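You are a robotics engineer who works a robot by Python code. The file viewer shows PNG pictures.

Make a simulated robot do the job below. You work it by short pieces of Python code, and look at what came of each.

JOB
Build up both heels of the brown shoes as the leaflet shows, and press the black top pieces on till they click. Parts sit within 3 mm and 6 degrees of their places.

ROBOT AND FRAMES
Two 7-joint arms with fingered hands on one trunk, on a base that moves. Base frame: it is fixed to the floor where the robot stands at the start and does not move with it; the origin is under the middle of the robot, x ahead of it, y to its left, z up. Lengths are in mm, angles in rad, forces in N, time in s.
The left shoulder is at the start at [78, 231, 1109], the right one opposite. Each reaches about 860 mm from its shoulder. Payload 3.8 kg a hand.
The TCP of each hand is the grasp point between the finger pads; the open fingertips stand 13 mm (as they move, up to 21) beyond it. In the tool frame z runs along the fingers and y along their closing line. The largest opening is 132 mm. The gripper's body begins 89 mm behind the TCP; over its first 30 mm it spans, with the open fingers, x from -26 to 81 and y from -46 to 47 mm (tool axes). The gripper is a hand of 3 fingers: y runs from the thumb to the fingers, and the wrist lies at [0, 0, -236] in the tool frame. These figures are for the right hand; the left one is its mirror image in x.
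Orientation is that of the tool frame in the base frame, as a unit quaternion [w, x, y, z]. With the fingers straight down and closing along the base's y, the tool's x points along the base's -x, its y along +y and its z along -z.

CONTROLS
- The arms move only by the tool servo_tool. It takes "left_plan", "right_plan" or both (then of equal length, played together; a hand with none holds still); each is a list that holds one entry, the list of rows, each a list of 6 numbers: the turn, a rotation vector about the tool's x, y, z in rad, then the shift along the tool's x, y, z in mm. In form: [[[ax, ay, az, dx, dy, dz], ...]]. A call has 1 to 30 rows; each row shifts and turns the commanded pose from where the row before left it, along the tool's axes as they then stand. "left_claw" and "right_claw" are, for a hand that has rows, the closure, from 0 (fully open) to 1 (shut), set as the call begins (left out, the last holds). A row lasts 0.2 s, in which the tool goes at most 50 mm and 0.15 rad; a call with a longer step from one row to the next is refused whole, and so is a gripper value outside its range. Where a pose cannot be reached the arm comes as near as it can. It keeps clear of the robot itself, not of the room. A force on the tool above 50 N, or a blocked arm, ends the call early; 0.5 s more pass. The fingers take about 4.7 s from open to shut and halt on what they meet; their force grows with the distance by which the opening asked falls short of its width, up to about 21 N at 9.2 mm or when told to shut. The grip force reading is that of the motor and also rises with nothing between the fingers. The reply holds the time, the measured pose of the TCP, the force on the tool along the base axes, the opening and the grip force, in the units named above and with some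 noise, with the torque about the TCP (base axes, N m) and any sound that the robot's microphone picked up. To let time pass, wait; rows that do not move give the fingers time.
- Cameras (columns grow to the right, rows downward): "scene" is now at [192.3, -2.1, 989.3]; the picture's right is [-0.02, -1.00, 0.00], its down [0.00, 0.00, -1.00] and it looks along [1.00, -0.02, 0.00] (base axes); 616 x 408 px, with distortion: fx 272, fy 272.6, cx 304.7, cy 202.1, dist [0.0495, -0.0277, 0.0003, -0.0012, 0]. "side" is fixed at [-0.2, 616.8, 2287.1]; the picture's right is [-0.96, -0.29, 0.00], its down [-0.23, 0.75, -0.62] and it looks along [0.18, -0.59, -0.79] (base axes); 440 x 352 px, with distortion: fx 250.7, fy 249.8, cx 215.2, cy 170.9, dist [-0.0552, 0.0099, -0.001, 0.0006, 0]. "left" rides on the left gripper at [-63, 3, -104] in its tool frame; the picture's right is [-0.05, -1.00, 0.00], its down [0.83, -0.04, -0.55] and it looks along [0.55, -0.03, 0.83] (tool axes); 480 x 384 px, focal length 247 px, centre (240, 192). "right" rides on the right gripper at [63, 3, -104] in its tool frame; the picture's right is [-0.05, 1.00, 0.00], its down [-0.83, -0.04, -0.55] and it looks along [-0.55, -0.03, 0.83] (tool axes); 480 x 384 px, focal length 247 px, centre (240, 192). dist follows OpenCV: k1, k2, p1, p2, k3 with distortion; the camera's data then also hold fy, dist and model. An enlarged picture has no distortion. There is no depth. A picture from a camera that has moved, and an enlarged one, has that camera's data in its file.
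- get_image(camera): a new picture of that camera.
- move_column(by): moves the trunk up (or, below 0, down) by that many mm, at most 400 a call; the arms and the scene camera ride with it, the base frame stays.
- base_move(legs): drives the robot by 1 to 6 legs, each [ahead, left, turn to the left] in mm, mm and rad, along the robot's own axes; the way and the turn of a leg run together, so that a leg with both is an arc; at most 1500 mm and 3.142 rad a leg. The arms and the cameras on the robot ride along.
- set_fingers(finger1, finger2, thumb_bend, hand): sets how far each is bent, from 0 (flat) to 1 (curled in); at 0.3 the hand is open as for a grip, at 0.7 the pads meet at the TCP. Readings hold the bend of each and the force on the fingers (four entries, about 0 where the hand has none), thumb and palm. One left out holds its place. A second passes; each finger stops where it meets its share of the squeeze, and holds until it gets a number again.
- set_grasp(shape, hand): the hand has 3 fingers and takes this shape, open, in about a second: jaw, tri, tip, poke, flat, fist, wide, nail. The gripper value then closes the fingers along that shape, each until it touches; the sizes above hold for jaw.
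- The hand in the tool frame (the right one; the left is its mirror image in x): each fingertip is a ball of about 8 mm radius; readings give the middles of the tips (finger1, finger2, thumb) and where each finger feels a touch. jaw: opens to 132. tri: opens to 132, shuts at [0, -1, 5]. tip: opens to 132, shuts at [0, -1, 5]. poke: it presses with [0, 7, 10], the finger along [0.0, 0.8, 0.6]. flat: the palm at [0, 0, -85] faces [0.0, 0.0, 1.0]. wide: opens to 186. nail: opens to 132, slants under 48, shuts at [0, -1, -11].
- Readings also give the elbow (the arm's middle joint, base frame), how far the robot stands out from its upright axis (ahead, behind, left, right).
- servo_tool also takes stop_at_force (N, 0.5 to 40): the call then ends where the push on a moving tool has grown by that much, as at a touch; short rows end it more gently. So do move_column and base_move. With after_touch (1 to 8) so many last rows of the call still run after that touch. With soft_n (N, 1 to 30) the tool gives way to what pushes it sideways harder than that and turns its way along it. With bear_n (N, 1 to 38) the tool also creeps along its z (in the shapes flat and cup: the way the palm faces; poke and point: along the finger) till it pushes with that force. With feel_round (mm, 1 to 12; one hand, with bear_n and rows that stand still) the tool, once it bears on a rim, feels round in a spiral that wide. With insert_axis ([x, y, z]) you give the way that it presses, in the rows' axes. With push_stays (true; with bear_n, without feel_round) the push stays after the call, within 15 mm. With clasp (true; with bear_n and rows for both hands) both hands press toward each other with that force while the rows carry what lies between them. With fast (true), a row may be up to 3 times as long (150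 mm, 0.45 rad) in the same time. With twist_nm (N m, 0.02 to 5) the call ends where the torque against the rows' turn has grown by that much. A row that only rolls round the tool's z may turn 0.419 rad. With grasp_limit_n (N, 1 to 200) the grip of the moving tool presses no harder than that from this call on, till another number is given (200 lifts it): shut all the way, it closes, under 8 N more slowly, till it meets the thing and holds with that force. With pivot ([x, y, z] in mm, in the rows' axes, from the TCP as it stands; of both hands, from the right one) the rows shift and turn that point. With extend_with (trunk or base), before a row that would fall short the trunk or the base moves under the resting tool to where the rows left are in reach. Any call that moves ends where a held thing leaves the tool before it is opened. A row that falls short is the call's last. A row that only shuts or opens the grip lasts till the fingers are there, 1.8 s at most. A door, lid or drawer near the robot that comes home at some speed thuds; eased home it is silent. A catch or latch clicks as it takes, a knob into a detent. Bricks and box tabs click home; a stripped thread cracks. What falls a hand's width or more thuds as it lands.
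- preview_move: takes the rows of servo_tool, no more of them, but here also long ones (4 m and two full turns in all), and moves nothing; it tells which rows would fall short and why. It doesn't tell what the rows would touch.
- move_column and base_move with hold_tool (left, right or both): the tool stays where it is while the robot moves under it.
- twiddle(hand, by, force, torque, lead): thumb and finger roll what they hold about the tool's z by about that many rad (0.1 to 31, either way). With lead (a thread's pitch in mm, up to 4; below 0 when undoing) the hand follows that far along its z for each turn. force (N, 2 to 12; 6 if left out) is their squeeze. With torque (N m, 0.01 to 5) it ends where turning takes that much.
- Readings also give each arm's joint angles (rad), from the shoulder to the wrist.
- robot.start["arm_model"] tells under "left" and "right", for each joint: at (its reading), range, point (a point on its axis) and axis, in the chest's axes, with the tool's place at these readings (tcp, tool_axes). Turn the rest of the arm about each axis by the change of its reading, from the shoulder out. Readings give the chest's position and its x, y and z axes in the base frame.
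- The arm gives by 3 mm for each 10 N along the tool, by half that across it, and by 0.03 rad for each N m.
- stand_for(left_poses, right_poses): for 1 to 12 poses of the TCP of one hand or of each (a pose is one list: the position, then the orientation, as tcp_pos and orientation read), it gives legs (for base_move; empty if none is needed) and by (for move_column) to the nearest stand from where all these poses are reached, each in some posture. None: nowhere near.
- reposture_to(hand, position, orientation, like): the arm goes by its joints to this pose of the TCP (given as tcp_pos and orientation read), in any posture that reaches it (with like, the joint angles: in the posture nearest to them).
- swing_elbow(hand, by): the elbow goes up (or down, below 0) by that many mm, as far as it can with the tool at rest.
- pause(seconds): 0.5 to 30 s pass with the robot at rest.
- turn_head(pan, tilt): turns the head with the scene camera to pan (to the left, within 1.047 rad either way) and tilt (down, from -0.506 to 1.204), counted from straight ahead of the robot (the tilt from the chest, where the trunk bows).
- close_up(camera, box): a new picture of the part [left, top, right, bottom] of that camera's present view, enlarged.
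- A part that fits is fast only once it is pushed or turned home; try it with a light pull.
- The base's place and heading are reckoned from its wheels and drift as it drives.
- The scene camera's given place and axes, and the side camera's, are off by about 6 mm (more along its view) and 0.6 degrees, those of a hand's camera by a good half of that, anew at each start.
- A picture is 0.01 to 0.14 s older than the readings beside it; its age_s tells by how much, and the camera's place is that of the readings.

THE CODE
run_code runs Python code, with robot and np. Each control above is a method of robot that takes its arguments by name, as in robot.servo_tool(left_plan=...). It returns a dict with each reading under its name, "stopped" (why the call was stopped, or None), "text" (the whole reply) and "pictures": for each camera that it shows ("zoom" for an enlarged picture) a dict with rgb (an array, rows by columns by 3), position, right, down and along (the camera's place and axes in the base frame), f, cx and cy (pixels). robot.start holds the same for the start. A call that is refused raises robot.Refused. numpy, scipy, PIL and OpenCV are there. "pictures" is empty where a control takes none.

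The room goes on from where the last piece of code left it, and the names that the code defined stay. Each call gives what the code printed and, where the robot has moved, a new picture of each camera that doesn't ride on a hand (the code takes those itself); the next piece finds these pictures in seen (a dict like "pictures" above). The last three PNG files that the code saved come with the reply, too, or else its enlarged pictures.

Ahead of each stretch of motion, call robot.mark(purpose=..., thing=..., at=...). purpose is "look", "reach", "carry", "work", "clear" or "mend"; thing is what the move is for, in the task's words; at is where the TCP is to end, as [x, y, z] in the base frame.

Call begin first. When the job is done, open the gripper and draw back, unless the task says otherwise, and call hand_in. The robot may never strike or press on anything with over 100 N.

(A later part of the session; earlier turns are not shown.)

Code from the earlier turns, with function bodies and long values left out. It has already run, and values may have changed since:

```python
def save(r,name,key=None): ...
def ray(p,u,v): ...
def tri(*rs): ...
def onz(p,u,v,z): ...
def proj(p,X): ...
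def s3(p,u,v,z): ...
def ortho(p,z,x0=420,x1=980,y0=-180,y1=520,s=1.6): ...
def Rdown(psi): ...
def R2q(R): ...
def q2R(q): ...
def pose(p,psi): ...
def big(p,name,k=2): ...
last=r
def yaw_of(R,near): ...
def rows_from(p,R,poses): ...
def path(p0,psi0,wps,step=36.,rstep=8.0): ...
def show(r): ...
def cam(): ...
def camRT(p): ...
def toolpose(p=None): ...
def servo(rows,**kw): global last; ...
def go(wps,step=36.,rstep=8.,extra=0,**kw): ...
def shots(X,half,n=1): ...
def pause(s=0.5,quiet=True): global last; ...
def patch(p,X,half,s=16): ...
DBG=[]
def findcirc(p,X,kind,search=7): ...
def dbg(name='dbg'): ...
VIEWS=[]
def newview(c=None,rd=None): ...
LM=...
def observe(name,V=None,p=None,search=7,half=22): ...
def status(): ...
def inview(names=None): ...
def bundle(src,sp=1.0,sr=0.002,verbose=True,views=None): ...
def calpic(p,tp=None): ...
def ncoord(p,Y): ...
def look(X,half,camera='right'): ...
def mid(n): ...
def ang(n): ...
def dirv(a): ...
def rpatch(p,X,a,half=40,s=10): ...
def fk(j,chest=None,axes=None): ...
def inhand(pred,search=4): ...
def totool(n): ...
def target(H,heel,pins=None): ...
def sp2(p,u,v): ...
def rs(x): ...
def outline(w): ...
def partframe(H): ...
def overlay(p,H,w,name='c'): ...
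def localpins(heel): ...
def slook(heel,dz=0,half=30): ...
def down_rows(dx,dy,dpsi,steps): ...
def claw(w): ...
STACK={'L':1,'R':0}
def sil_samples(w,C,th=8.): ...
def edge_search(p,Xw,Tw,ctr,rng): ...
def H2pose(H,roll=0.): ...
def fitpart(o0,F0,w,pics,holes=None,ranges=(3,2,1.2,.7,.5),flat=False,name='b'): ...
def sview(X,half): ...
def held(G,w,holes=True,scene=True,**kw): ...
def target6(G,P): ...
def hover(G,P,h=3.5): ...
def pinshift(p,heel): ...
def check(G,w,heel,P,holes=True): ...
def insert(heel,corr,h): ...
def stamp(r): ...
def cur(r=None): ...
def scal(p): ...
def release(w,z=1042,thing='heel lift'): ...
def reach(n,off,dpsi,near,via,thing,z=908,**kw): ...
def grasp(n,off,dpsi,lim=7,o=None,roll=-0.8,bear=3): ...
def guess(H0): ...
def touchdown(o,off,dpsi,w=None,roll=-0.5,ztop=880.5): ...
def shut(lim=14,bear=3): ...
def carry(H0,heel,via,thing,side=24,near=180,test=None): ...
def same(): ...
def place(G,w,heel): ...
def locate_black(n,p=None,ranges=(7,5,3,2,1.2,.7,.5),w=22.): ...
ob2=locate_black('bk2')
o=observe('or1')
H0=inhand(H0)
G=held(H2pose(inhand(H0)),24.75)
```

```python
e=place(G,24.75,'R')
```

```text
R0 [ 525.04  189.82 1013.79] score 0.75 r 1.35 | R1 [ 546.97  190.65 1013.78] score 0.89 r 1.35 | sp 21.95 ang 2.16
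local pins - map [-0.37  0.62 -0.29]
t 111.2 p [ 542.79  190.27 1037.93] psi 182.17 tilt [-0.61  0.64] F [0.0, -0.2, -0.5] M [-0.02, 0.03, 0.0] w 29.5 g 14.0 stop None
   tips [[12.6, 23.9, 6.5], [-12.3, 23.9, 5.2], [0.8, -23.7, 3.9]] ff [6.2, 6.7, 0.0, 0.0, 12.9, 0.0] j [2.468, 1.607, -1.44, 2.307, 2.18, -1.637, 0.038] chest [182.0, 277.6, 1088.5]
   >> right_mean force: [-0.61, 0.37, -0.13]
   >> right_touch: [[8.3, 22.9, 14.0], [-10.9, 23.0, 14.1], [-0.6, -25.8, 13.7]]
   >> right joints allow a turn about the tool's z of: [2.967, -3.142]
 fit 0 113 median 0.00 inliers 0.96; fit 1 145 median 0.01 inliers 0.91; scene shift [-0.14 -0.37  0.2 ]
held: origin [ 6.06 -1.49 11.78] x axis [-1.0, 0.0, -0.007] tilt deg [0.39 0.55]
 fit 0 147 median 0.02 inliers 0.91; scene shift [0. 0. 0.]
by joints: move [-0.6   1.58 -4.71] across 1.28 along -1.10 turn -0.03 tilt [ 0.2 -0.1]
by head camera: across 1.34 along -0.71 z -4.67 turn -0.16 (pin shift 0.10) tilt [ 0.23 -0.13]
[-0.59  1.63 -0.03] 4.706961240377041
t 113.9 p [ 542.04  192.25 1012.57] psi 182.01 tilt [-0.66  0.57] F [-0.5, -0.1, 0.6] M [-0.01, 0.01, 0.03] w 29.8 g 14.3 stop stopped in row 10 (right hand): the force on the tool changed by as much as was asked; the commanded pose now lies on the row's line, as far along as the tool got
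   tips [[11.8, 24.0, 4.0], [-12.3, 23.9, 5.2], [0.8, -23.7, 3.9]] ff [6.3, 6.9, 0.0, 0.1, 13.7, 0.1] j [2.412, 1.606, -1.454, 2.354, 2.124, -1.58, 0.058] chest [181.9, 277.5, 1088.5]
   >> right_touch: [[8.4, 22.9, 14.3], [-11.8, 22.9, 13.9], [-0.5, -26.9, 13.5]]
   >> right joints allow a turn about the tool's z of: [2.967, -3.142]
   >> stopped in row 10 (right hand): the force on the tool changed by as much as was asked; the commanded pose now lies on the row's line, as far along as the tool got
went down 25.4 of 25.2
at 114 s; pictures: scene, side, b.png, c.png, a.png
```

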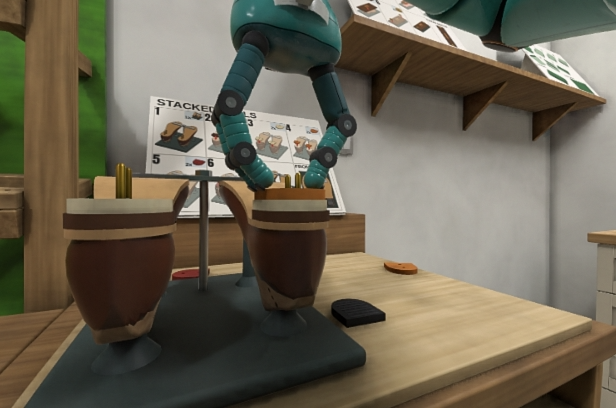

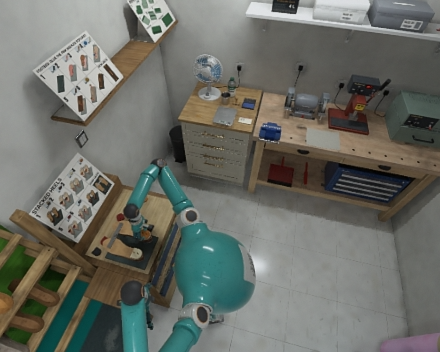

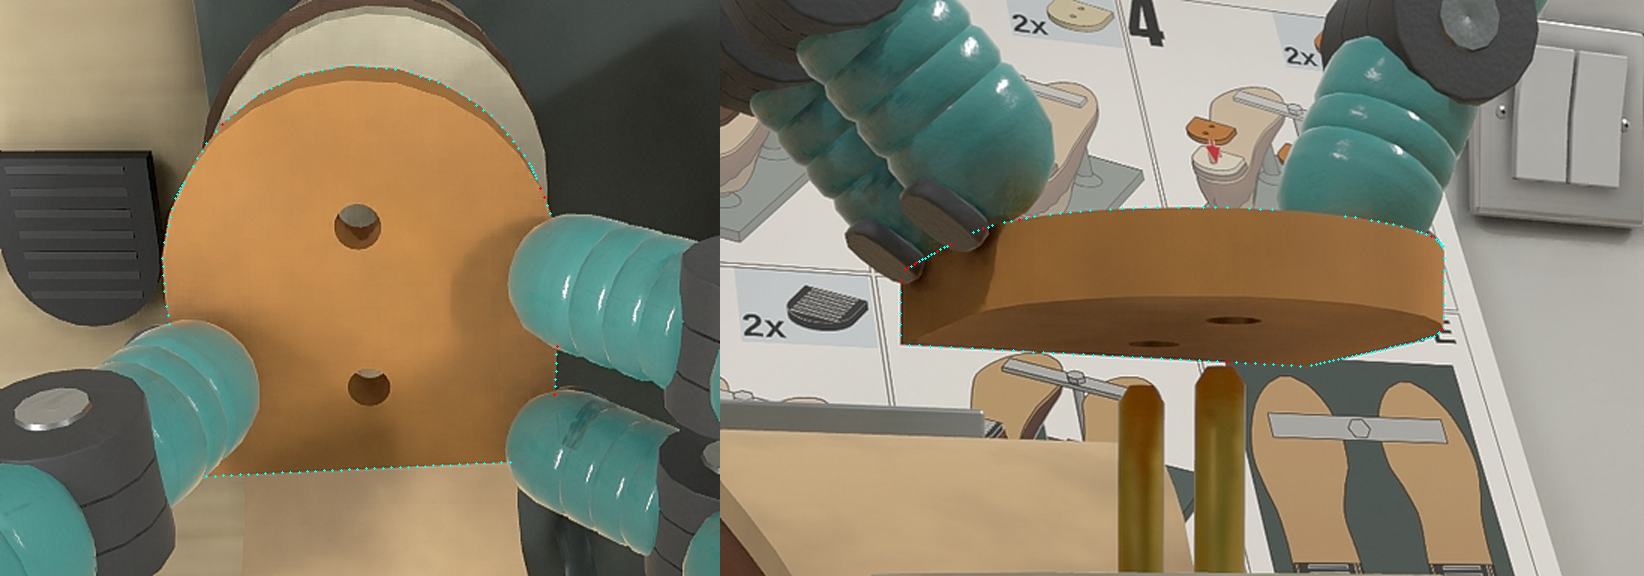

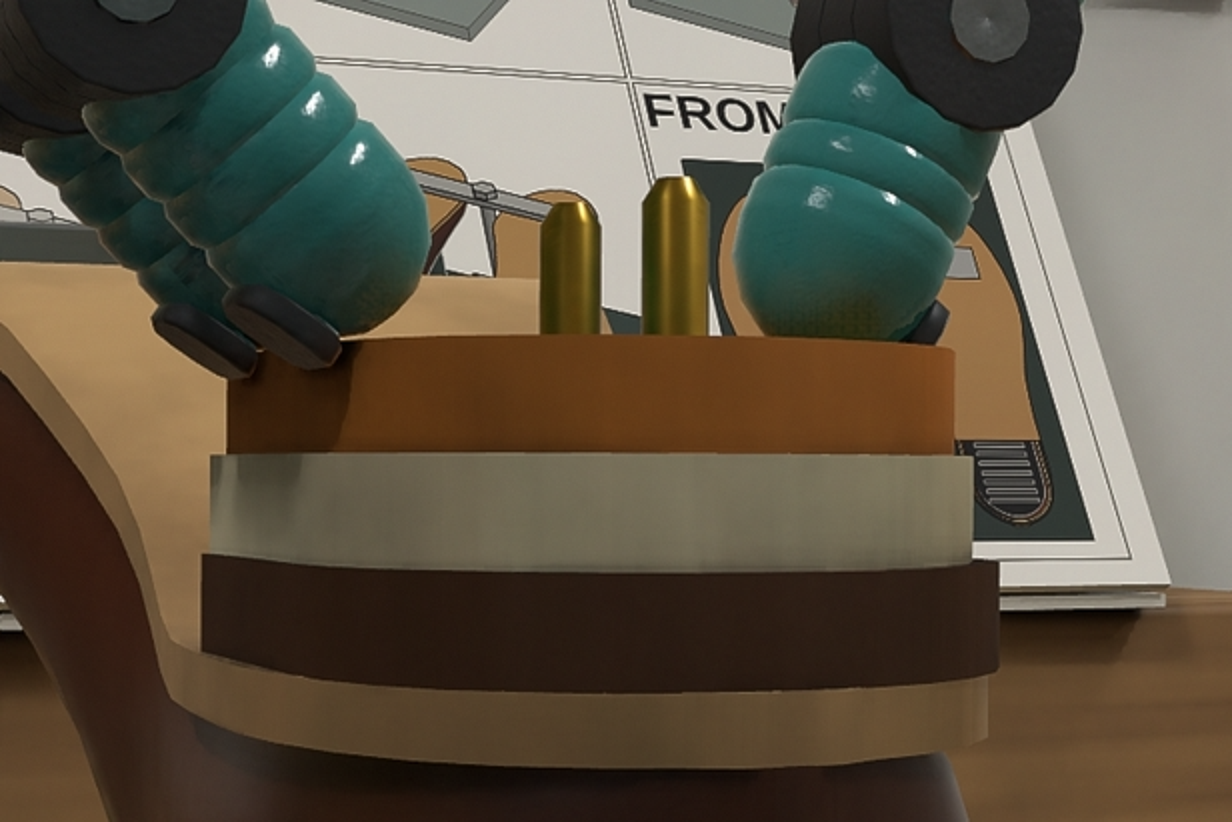

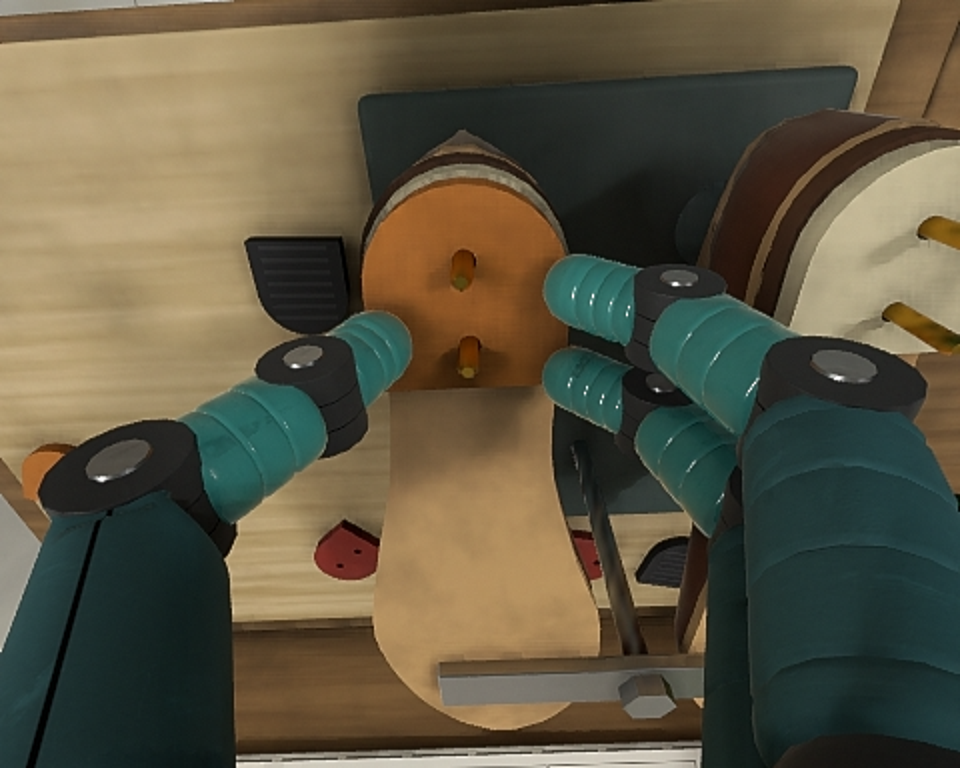

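```python
STACK['R']=3
release(37,thing='orange heel lift')
reach('or2',7,180,155,lambda g,a:[(590,110,1040,174),(g[0]-10,g[1]+15,950,a+1)],'second orange heel lift',z=912)
newview(); o=observe('or2'); DBG.clear(); big(cam(),'a'); assert len(VIEWS[-1]['obs'])==2
H0=touchdown(o,7,180,37 if last['right_grip_width']>40.5 else None); H0=inhand(H0); assert 9<H0[0,2]<12.5
shut(); H0=inhand(H0); assert last['right_finger forces'][4]>9 and H0[0,2]<13
carry(H0,'L',[(700,-45,975,158),(640,100,1052,170),(595,220,1054,179)],'second orange heel lift')
newview(); observe('L'); DBG.clear(); G=held(H2pose(inhand(H0)),24.75)
```

```text
t 115.6 p [ 542.4   193.43 1041.83] psi 182.25 tilt [ 0.04 -0.04] F [0.3, 0.0, -0.4] M [-0.01, 0.01, -0.02] w 39.9 g 0.0 stop None
   tips [[12.6, 26.8, 4.8], [-12.6, 27.1, 4.4], [0.0, -27.6, 4.2]] ff [0.0, 0.1, 0.0, 0.0, 0.0, 0.1] j [2.459, 1.583, -1.412, 2.299, 2.18, -1.656, 0.059] chest [182.0, 277.5, 1088.5]
   >> right joints allow a turn about the tool's z of: [2.967, -3.142]
t 118.5 p [715.37 -75.68 912.48] psi 154.78 tilt [ 0.27 -0.08] F [0.1, 0.0, 0.4] M [-0.04, 0.01, -0.06] w 39.9 g 0.0 stop None
   tips [[12.6, 26.8, 4.8], [-12.6, 27.1, 4.4], [0.0, -27.6, 4.2]] ff [0.0, 0.0, 0.1, 0.0, 0.0, 0.1] j [2.114, 2.068, -1.766, 1.813, 1.796, -1.454, -0.576] chest [181.7, 277.7, 1090.2]
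   >> right_mean force: [0.35, 0.15, -0.57]
   >> right joints allow a turn about the tool's z of: [3.491, -2.443]
aim [715.81 -76.29 880.56] 154.65952260157923
or20 [699.2  -68.01 880.56] score 0.86 r 2.80 | or21 [719.03 -77.34 880.56] score 0.86 r 2.80 | sp 21.92 ang -25.19
t 120.9 p [716.74 -74.99 890.51] psi 154.69 tilt [-0.09  0.39] F [0.0, -1.0, 3.2] M [-0.06, 0.01, -0.01] w 37.0 g 0.0 stop stopped in row 9 (right hand): the force on the tool changed by as much as was asked; the commanded pose now lies on the row's line, as far along as the tool got
   tips [[12.6, 26.8, 4.8], [-12.6, 27.1, 4.4], [-0.1, -28.3, 5.2]] ff [0.0, 0.0, 0.1, 0.0, 2.9, 0.0] j [2.073, 2.051, -1.799, 1.808, 1.801, -1.381, -0.583] chest [181.6, 277.7, 1090.2]
   >> right_touch: [-, -, [-0.2, -27.8, 12.4]]
   >> right joints allow a turn about the tool's z of: [3.491, -2.269]
   >> stopped in row 9 (right hand): the force on the tool changed by as much as was asked; the commanded pose now lies on the row's line, as far along as the tool got
in hand [18.83 -1.88 11.2 ] [-3.16 -1.87 11.1 ] scores 0.86 0.86  at fixed depth [19.24 -1.81 10.02] [-2.52 -1.81  9.93]
t 122.6 p [716.63 -73.46 891.2 ] psi 154.71 tilt [-0.09  0.53] F [0.8, 0.3, 2.7] M [-0.02, 0.02, 0.01] w 29.9 g 14.1 stop None
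   tips [[12.5, 24.7, 5.0], [-12.2, 25.1, 4.8], [-0.6, -22.9, 4.0]] ff [6.7, 6.5, 0.0, 0.0, 13.8, 0.0] j [2.075, 2.051, -1.798, 1.81, 1.803, -1.382, -0.581] chest [181.7, 277.7, 1090.2]
   >> right_mean force: [0.32, -0.19, 2.63]
   >> right_touch: [[8.7, 23.5, 13.6], [-10.8, 24.0, 13.4], [-0.1, -25.4, 14.3]]
   >> right joints allow a turn about the tool's z of: [3.491, -2.269]
in hand [18.85 -0.49 11.97] [-3.15 -0.49 11.87] scores 0.87 0.85  at fixed depth [19.12 -0.46 11.2 ] [-2.73 -0.45 11.1 ]
t 126.4 p [ 577.81  277.93 1044.91] psi 182.27 tilt [ 0.13 -0.26] F [0.7, -0.2, 0.0] M [0.02, 0.0, 0.01] w 29.8 g 14.0 stop None
   tips [[12.5, 24.7, 5.0], [-12.2, 25.1, 4.8], [-0.6, -22.9, 4.0]] ff [6.3, 6.2, 0.0, 0.0, 13.2, 0.1] j [2.407, 1.29, -1.417, 2.046, 2.098, -1.639, 0.084] chest [181.8, 277.3, 1090.4]
   >> right_mean force: [-0.33, 0.32, -0.41]
   >> right_touch: [[9.3, 25.0, 14.6], [-11.1, 24.1, 14.3], [-1.3, -25.0, 14.3]]
   >> right joints allow a turn about the tool's z of: [3.142, -3.142]
L0 [ 521.11  301.73 1013.78] score 0.76 r 1.35 | L1 [ 543.03  302.6  1013.78] score 0.87 r 1.35 | sp 21.94 ang 2.28
in hand [18.84 -0.47 12.05] [-3.16 -0.45 11.95] scores 0.80 0.84  at fixed depth [18.87 -0.47 11.97] [-3.12 -0.45 11.87]
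 fit 0 115 median 0.09 inliers 0.97; fit 1 154 median 0.02 inliers 0.94; scene shift [-0.13 -0.38  0.14]
held: origin [ 7.95 -0.45 11.7 ] x axis [-1.0, 0.0, -0.003] tilt deg [0.17 0.35]
at 126 s; pictures: scene, side, a.png, b.png
```

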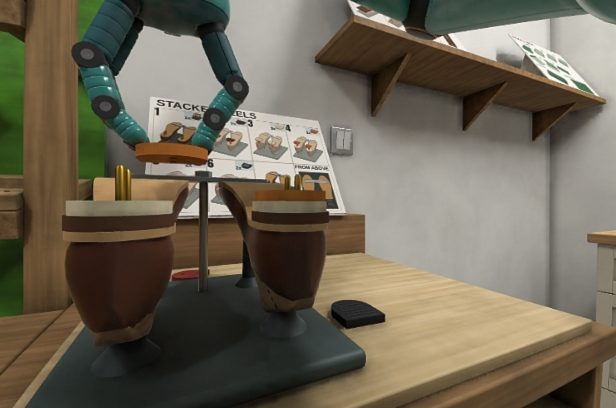

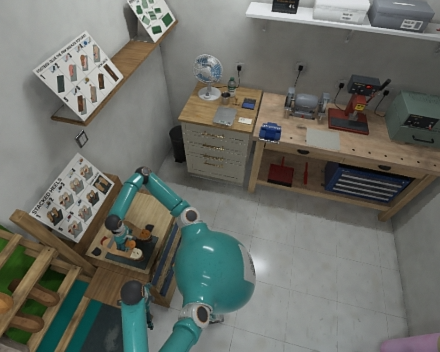

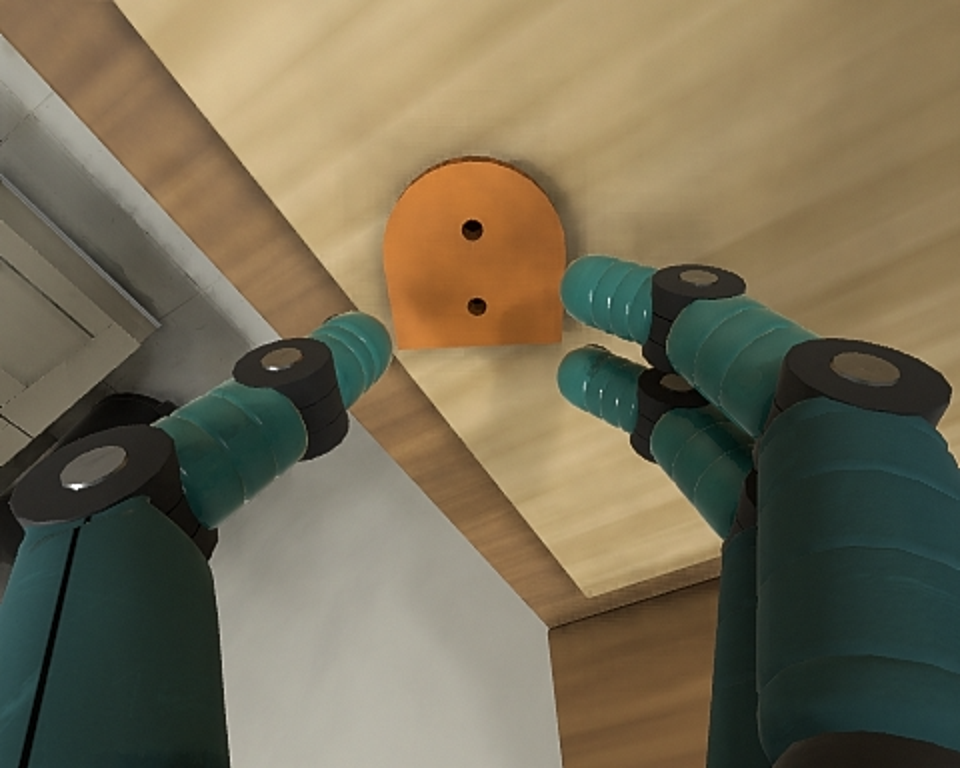

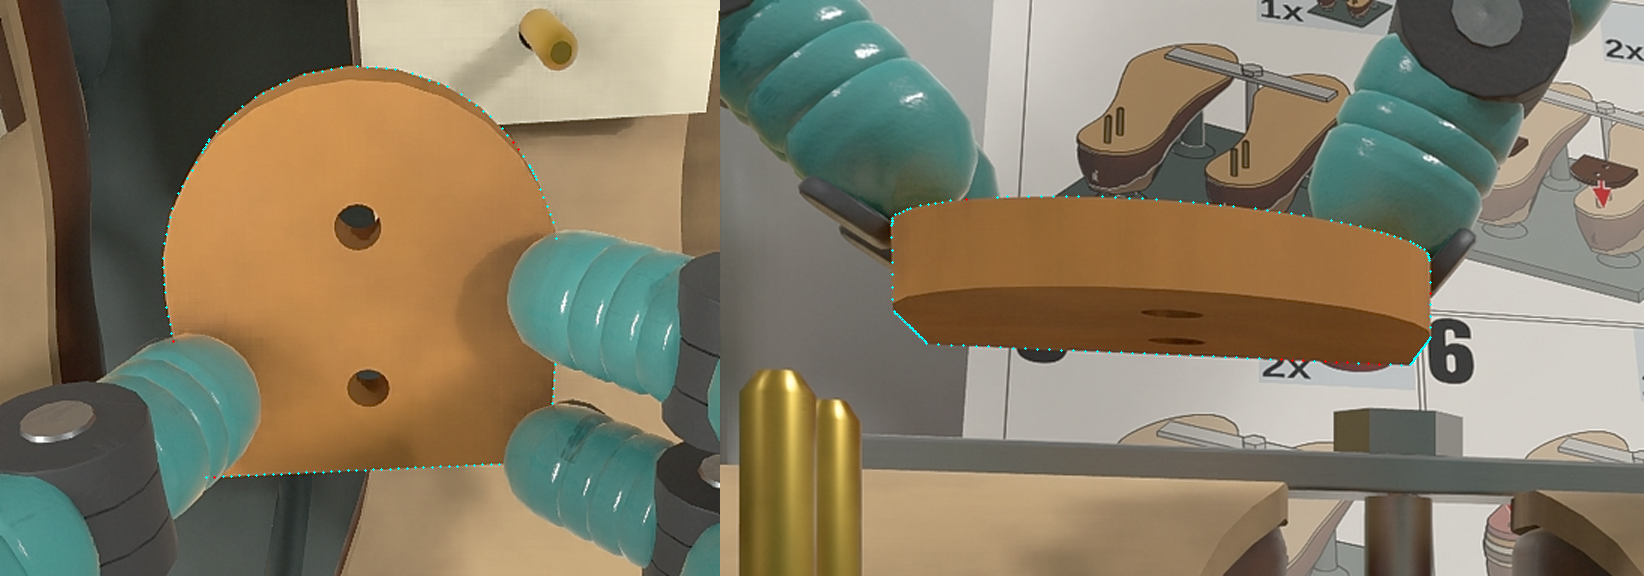

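```python
e=place(G,24.75,'L')
p,R=cur()
for n,near in (('red1',315),('red2',79)):
    g=mid(n)+7*dirv(ang(n)); a=(ang(n)+180)%360
    rows=rows_from(p,R,path(p,182,[(p[0],p[1],1045,182),(g[0]-30,g[1],1055,a),(g[0],g[1],890,a)],45,8.5)); print(n,g,a,len(rows),robot.preview_move(right_plan=[rows])['text'])
```

```text
L0 [ 521.11  301.73 1013.78] score 0.76 r 1.35 | L1 [ 543.03  302.6  1013.78] score 0.88 r 1.35 | sp 21.94 ang 2.28
local pins - map [ 0.05  0.66 -0.34]
t 127.9 p [ 539.12  303.83 1035.45] psi 182.23 tilt [-0.21  0.39] F [0.6, -0.2, -1.5] M [0.04, 0.01, 0.02] w 29.8 g 14.1 stop None
   tips [[12.5, 24.7, 5.0], [-12.2, 25.1, 4.8], [-0.6, -22.9, 4.0]] ff [6.4, 6.3, 0.0, 0.1, 13.1, 0.0] j [2.417, 1.206, -1.396, 2.11, 2.114, -1.576, 0.227] chest [181.8, 277.6, 1090.4]
   >> right_mean force: [-0.7, 0.01, -0.06]
   >> right_touch: [[8.9, 24.3, 13.4], [-10.5, 23.8, 14.6], [0.1, -25.1, 13.9]]
   >> right joints allow a turn about the tool's z of: [2.967, -3.316]
 fit 0 114 median 0.01 inliers 0.96; fit 1 149 median 0.01 inliers 0.96; scene shift [ 0.14 -0.48  0.33]
held: origin [ 7.91 -0.44 11.86] x axis [-1.0, 0.001, -0.005] tilt deg [0.31 0.44]
 fit 0 149 median 0.01 inliers 1.00; scene shift [0. 0. 0.]
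by joints: move [ 0.89 -0.94 -2.18] across -1.09 along 0.70 turn 0.01 tilt [-0.12  0.03]
by head camera: across -0.89 along 0.74 z -2.12 turn -0.41 (pin shift 0.32) tilt [-0.14 -0.02]
[ 0.85 -0.75  0.01] 2.179796799855694
t 130.1 p [ 539.4   303.28 1012.26] psi 182.25 tilt [-0.13  0.37] F [0.2, -1.0, 3.0] M [-0.01, 0.01, 0.02] w 29.9 g 13.7 stop None
   tips [[12.5, 24.7, 5.0], [-12.2, 25.1, 4.8], [-0.6, -22.9, 4.0]] ff [6.7, 6.3, 0.0, 0.1, 13.8, 0.1] j [2.398, 1.208, -1.438, 2.15, 2.072, -1.522, 0.237] chest [181.8, 277.6, 1089.9]
   >> right_touch: [[8.7, 24.1, 13.9], [-11.5, 23.8, 14.4], [-1.2, -24.7, 14.2]]
   >> right joints allow a turn about the tool's z of: [2.967, -3.316]
went down 23.2 of 22.7
red1 [784.25 101.15 880.5 ] 315.00000000000006 21 right hand would fall short: row 21 (row 21: joint 7 at its end (1 is at the shoulder); short by 9.0 mm and 0.0 rad; another posture of the arm reaches the last pose; with extend_with the robot looks for a place from which the rows are in reach)
right fingertips at the last pose, as now bent (base frame): [[774.0, 76.0, 884.0], [757.0, 93.0, 884.0], [800.0, 119.0, 885.0]]
red2 [793.36 257.41 880.5 ] 78.56868371831673 17 every row is in reach
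right fingertips at the last pose, as now bent (base frame): [[819.0, 265.0, 884.0], [815.0, 242.0, 884.0], [770.0, 263.0, 886.0]]
at 130 s; pictures: scene, side, b.png, c.png, a.png
```

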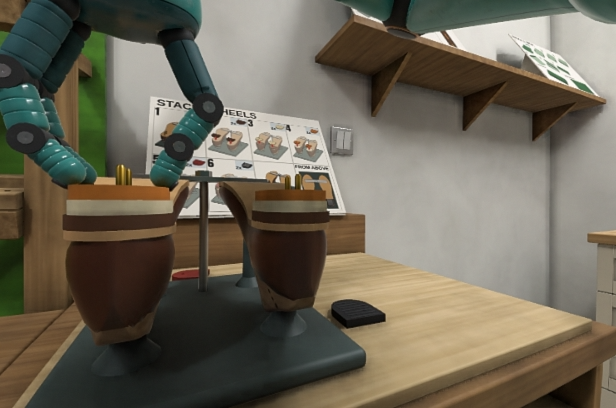

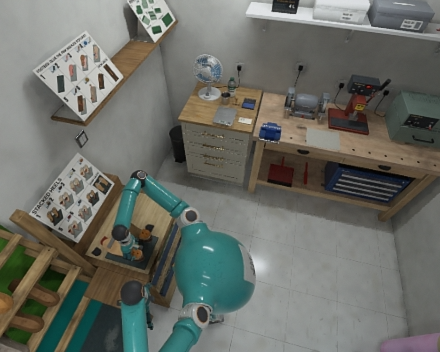

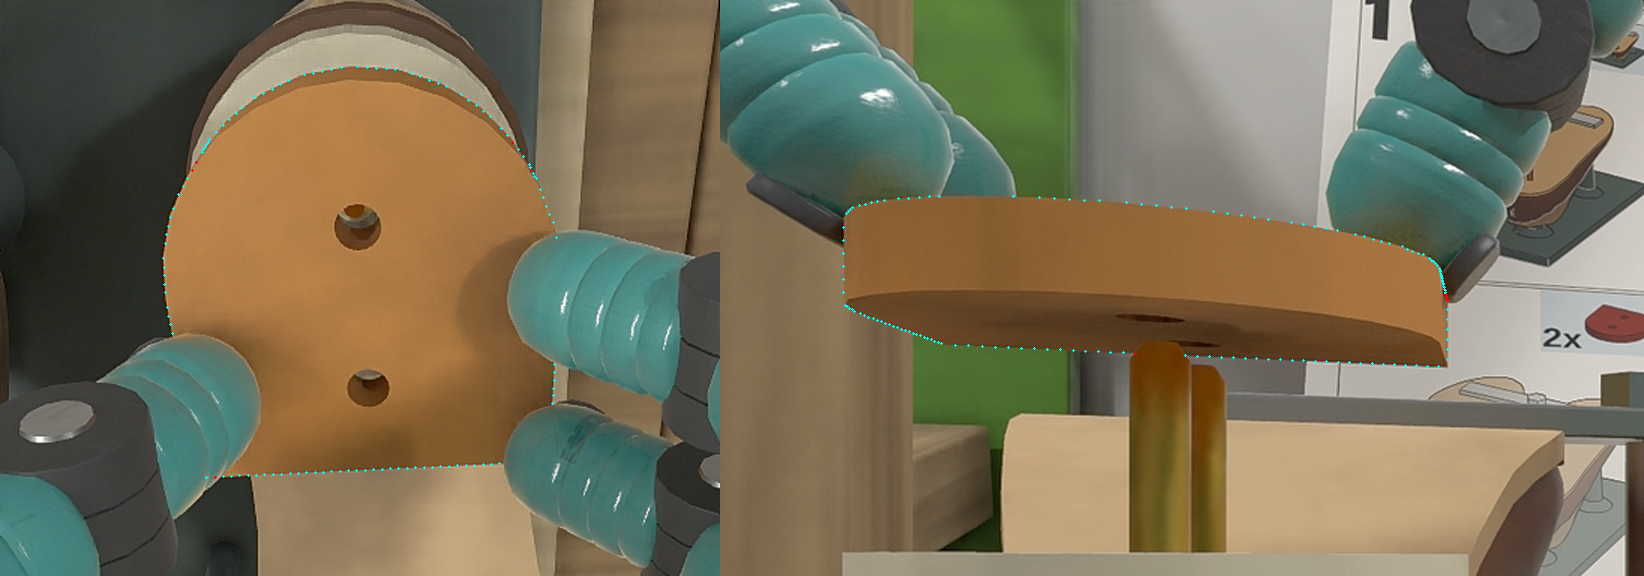

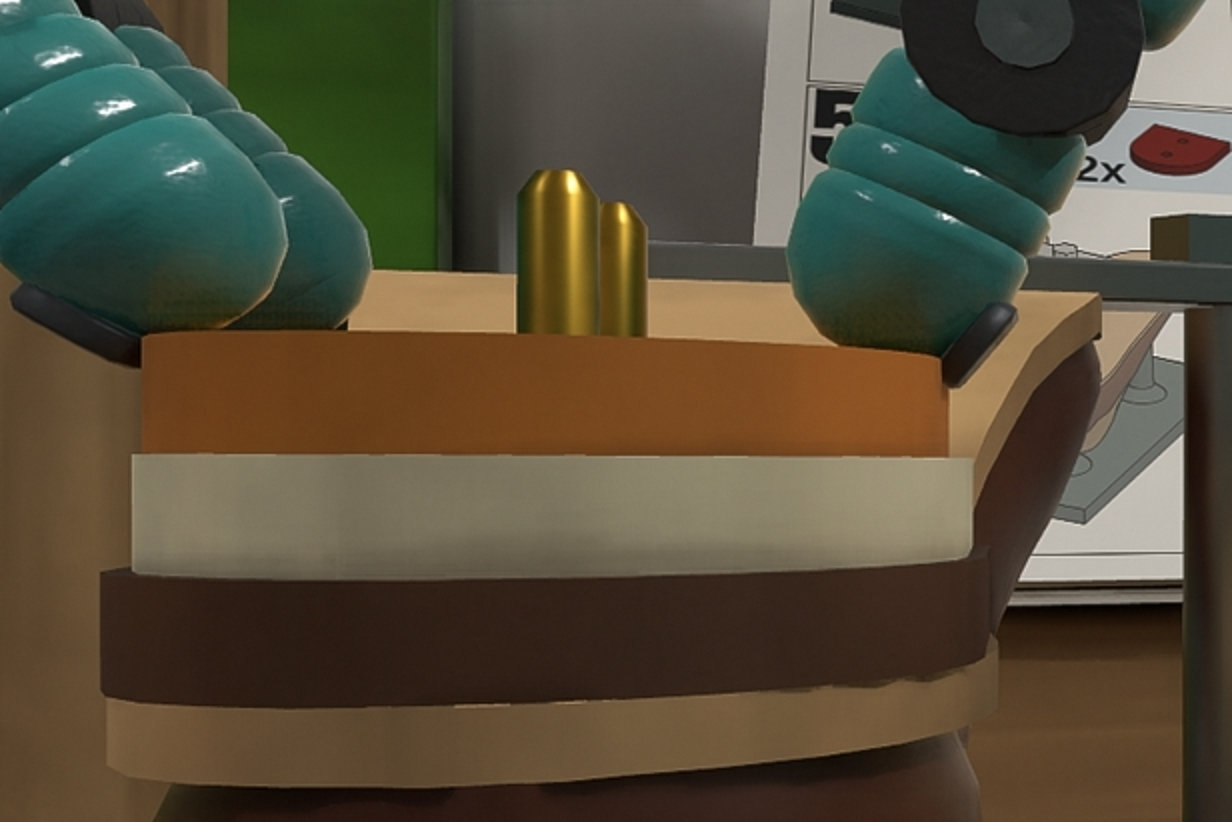

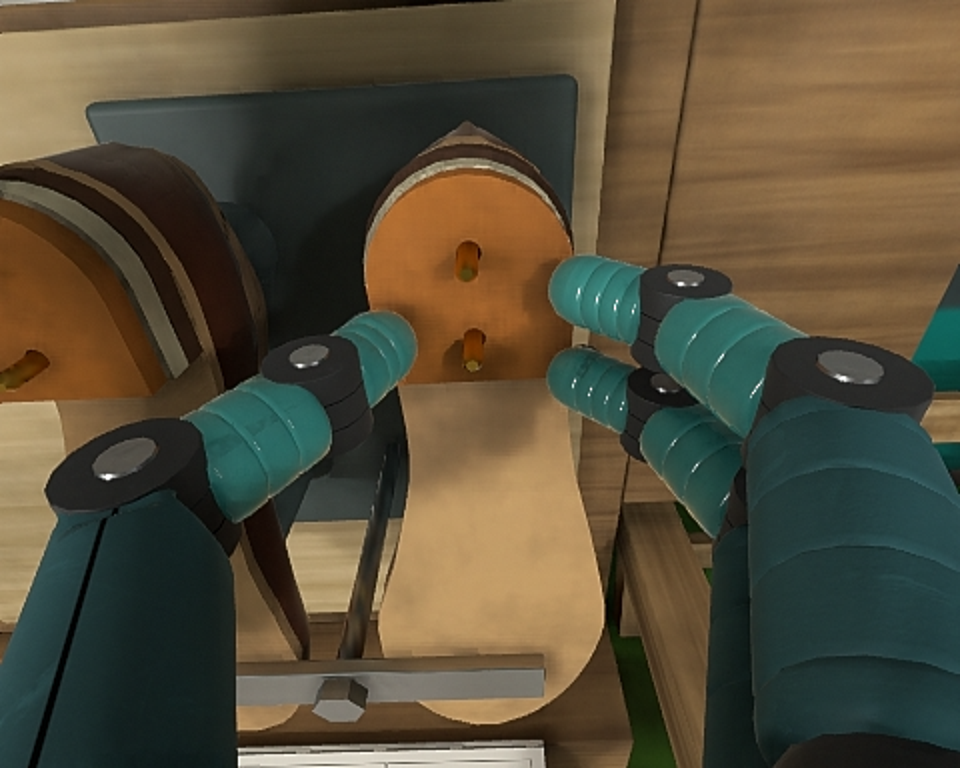

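```python
STACK['L']=3
release(37,thing='second orange heel lift')
reach('red2',7,180,79,lambda g,a:[(635,283,1060,145),(762,261,1057,92),(g[0]-1,g[1],985,a)],'red heel lift',z=912)
newview(); o=observe('red2'); DBG.clear(); big(cam(),'a'); assert len(VIEWS[-1]['obs'])==2
H0=touchdown(o,7,180,34.5); H0=inhand(H0); assert 9<H0[0,2]<12.5
shut(); H0=inhand(H0); assert last['right_finger forces'][4]>9 and H0[0,2]<13
big(look(cur()[0]-[0,0,10],36),'b')
```

```text
t 131.6 p [ 539.21  303.01 1040.92] psi 182.15 tilt [-0.24  0.41] F [0.7, -0.6, -0.2] M [-0.02, -0.02, -0.01] w 38.7 g 0.0 stop None
   tips [[12.4, 26.7, 5.1], [-11.8, 25.9, 6.4], [0.6, -28.2, 3.7]] ff [0.1, 0.0, 0.0, 0.0, 0.0, 0.0] j [2.435, 1.21, -1.401, 2.101, 2.128, -1.583, 0.22] chest [181.9, 277.7, 1089.9]
   >> right joints allow a turn about the tool's z of: [2.967, -3.316]
t 135.4 p [794.84 258.43 910.8 ] psi 78.47 tilt [-0.21  0.08] F [0.0, 0.4, -0.2] M [-0.01, 0.06, -0.05] w 38.7 g 0.0 stop None
   tips [[12.4, 26.7, 5.1], [-11.8, 25.9, 6.4], [0.6, -28.2, 3.7]] ff [0.0, 0.0, 0.0, 0.0, 0.0, 0.0] j [2.196, 1.154, -1.773, 1.396, 1.934, -1.384, 1.234] chest [182.9, 275.6, 1089.8]
   >> right_mean force: [-0.14, -0.04, -0.54]
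   >> right joints allow a turn about the tool's z of: [1.745, -4.189]
aim [793.36 257.41 880.5 ] 78.56868371831673
red20 [797.01 277.41 880.5 ] score 0.82 r 2.80 | red21 [792.69 255.95 880.5 ] score 0.82 r 2.80 | sp 21.89 ang -101.40
t 137.7 p [792.85 259.29 890.95] psi 78.52 tilt [ 0.31 -0.14] F [-0.6, -0.6, 0.5] M [0.01, 0.02, 0.0] w 34.7 g 0.0 stop stopped in row 9 (right hand): the force on the tool changed by as much as was asked; the commanded pose now lies on the row's line, as far along as the tool got
   tips [[12.5, 26.2, 5.5], [-11.8, 25.9, 6.4], [-0.1, -26.7, 3.8]] ff [0.2, 0.2, 0.0, 0.0, 0.2, 0.0] j [2.164, 1.15, -1.775, 1.422, 1.904, -1.344, 1.258] chest [182.8, 275.6, 1089.8]
   >> right joints allow a turn about the tool's z of: [1.745, -4.189]
   >> stopped in row 9 (right hand): the force on the tool changed by as much as was asked; the commanded pose now lies on the row's line, as far along as the tool got
in hand [18.19  0.32 11.43] [-3.81  0.36 11.46] scores 0.80 0.81  at fixed depth [18.54  0.36 10.42] [-3.25  0.39 10.45]
t 139.4 p [793.16 259.16 890.84] psi 78.49 tilt [ 0.37 -0.13] F [0.5, -0.6, 3.1] M [0.0, -0.03, 0.01] w 26.0 g 14.0 stop None
   tips [[12.2, 23.2, 6.3], [-11.7, 23.5, 4.8], [0.4, -22.5, 3.8]] ff [7.4, 6.5, 0.0, 0.0, 13.3, 0.0] j [2.162, 1.15, -1.773, 1.421, 1.902, -1.344, 1.258] chest [182.6, 275.5, 1089.9]
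   >> right_mean force: [0.12, -0.57, 3.07]
   >> right_touch: [[8.9, 21.4, 13.8], [-11.3, 21.9, 13.5], [-0.9, -23.7, 14.2]]
   >> right joints allow a turn about the tool's z of: [1.745, -4.189]
in hand [18.14 -1.28 11.98] [-3.86 -1.29 12.01] scores 0.82 0.82  at fixed depth [18.33 -1.25 11.43] [-3.56 -1.26 11.46]
at 139 s; pictures: scene, side, a.png, b.png
```

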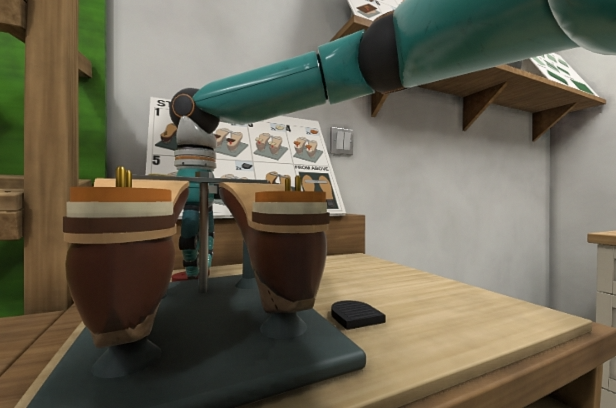

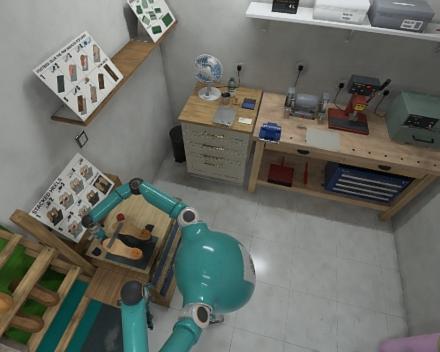

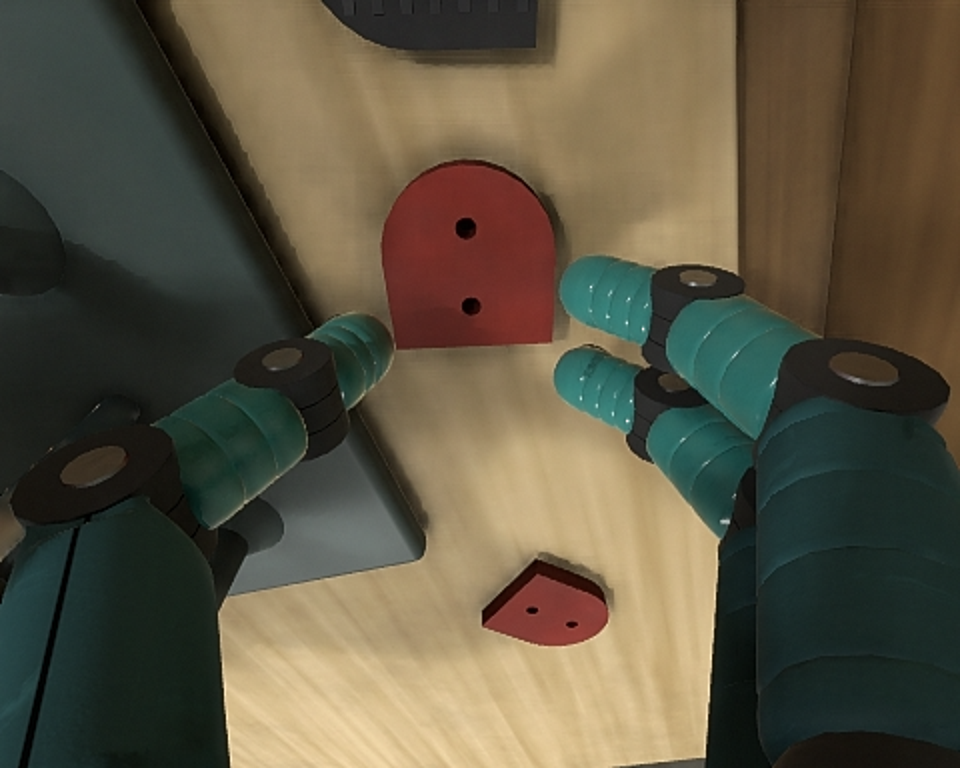

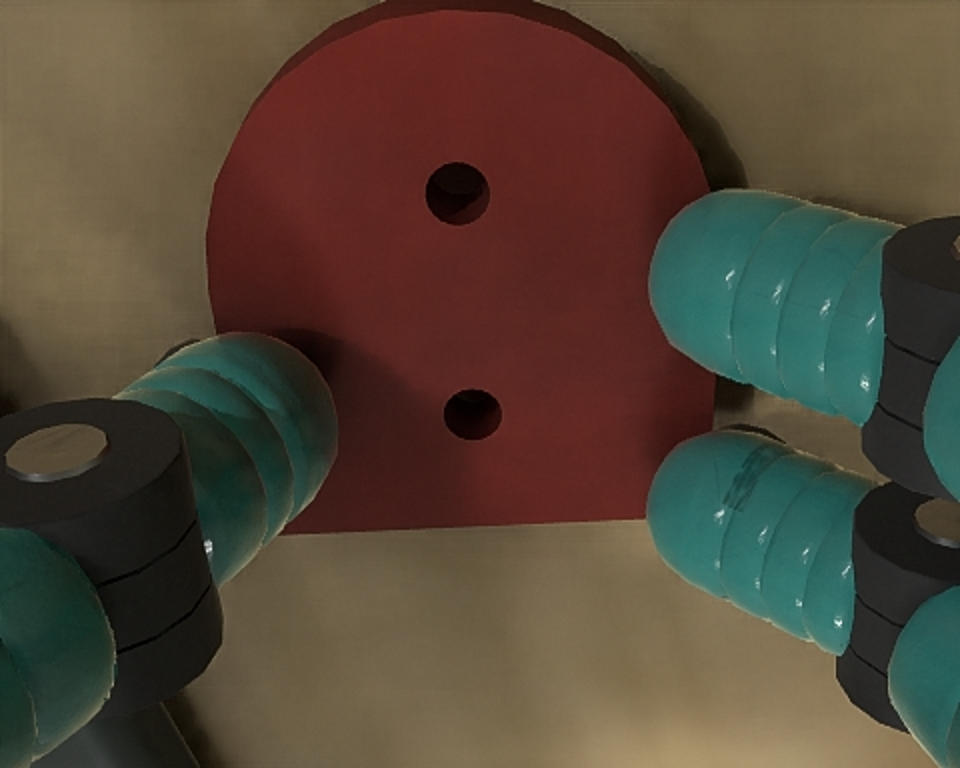

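```python
carry(H0,'L',[(792,259,990,79),(762,263,1060,92),(660,274,1062,142)],'red heel lift')
newview(); observe('L'); DBG.clear(); G=held(H2pose(inhand(H0)),23.4)
e=place(G,23.4,'L')
```

```text
t 143.7 p [ 575.    278.69 1042.22] psi 182.53 tilt [0.27 0.28] F [0.3, -1.7, -0.7] M [0.02, -0.01, -0.04] w 25.9 g 14.0 stop None
   tips [[12.2, 23.2, 6.3], [-11.7, 23.5, 4.8], [0.4, -22.5, 3.8]] ff [6.3, 6.2, 0.1, 0.0, 12.9, 0.0] j [2.393, 1.295, -1.403, 2.065, 2.091, -1.628, 0.093] chest [182.9, 275.6, 1089.9]
   >> right_mean force: [-0.25, 0.11, 0.09]
   >> right_touch: [[9.5, 22.6, 14.2], [-10.9, 21.4, 14.1], [-0.9, -24.3, 14.4]]
   >> right joints allow a turn about the tool's z of: [3.142, -3.142]
L0 [ 521.09  301.86 1013.78] score 0.81 r 1.35 | L1 [ 542.87  302.69 1013.78] score 0.89 r 1.35 | sp 21.79 ang 2.17
in hand [18.14 -1.29 11.98] [-3.86 -1.27 12.01] scores 0.71 0.77  at fixed depth [18.15 -1.29 11.98] [-3.85 -1.27 12.01]
 fit 0 112 median 0.05 inliers 0.97; fit 1 148 median 0.00 inliers 0.99; scene shift [ 0.14 -0.56  1.08]
held: origin [ 7.11 -1.29 12.1 ] x axis [-1.0, 0.0, -0.003] tilt deg [0.2  0.47]
L0 [ 521.09  301.86 1013.78] score 0.82 r 1.35 | L1 [ 542.87  302.69 1013.78] score 0.90 r 1.35 | sp 21.79 ang 2.18
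local pins - map [ 0.07  0.95 -1.21]
t 145.2 p [ 539.96  305.24 1036.32] psi 182.51 tilt [-0.17  0.43] F [0.5, -0.6, -1.0] M [0.0, -0.02, -0.04] w 25.9 g 13.9 stop None
   tips [[12.2, 23.2, 6.3], [-11.7, 23.5, 4.8], [0.4, -22.5, 3.8]] ff [6.4, 6.3, 0.1, 0.0, 12.9, 0.0] j [2.431, 1.204, -1.415, 2.105, 2.117, -1.567, 0.215] chest [182.9, 275.6, 1089.9]
   >> right_mean force: [-0.34, 0.31, -0.11]
   >> right_touch: [[9.1, 21.9, 13.9], [-10.7, 22.3, 13.6], [-1.2, -24.1, 13.3]]
   >> right joints allow a turn about the tool's z of: [2.967, -3.316]
 fit 0 112 median 0.00 inliers 0.92; fit 1 147 median 0.00 inliers 0.93; scene shift [ 0.44 -0.76  0.83]
held: origin [ 7.12 -1.27 12.1 ] x axis [-1.0, -0.001, -0.003] tilt deg [0.16 0.47]
 fit 0 148 median 0.01 inliers 0.95; scene shift [0. 0. 0.]
by joints: move [-0.75 -1.25 -3.66] across -1.09 along -0.97 turn -0.29 tilt [-0.01  0.03]
by head camera: across -0.76 along -1.51 z -3.27 turn -0.30 (pin shift 0.40) tilt [ 0.   -0.01]
[-0.81 -0.93 -0.29] 3.6606547853576785
t 147.0 p [ 538.87  303.96 1020.47] psi 181.92 tilt [-0.15  0.41] F [0.7, -0.3, 1.6] M [-0.04, -0.01, 0.01] w 25.8 g 14.4 stop None
   tips [[12.2, 23.2, 6.3], [-11.7, 23.5, 4.8], [0.4, -22.5, 3.8]] ff [7.0, 6.2, 0.1, 0.0, 13.6, 0.0] j [2.403, 1.206, -1.424, 2.138, 2.086, -1.538, 0.241] chest [182.8, 275.5, 1089.9]
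   >> right_touch: [[9.4, 21.9, 14.1], [-11.0, 21.7, 13.7], [-0.7, -24.2, 14.4]]
   >> right joints allow a turn about the tool's z of: [2.967, -3.316]
went down 15.9 of 16.2
at 147 s; pictures: scene, side, b.png, c.png, a.png
```

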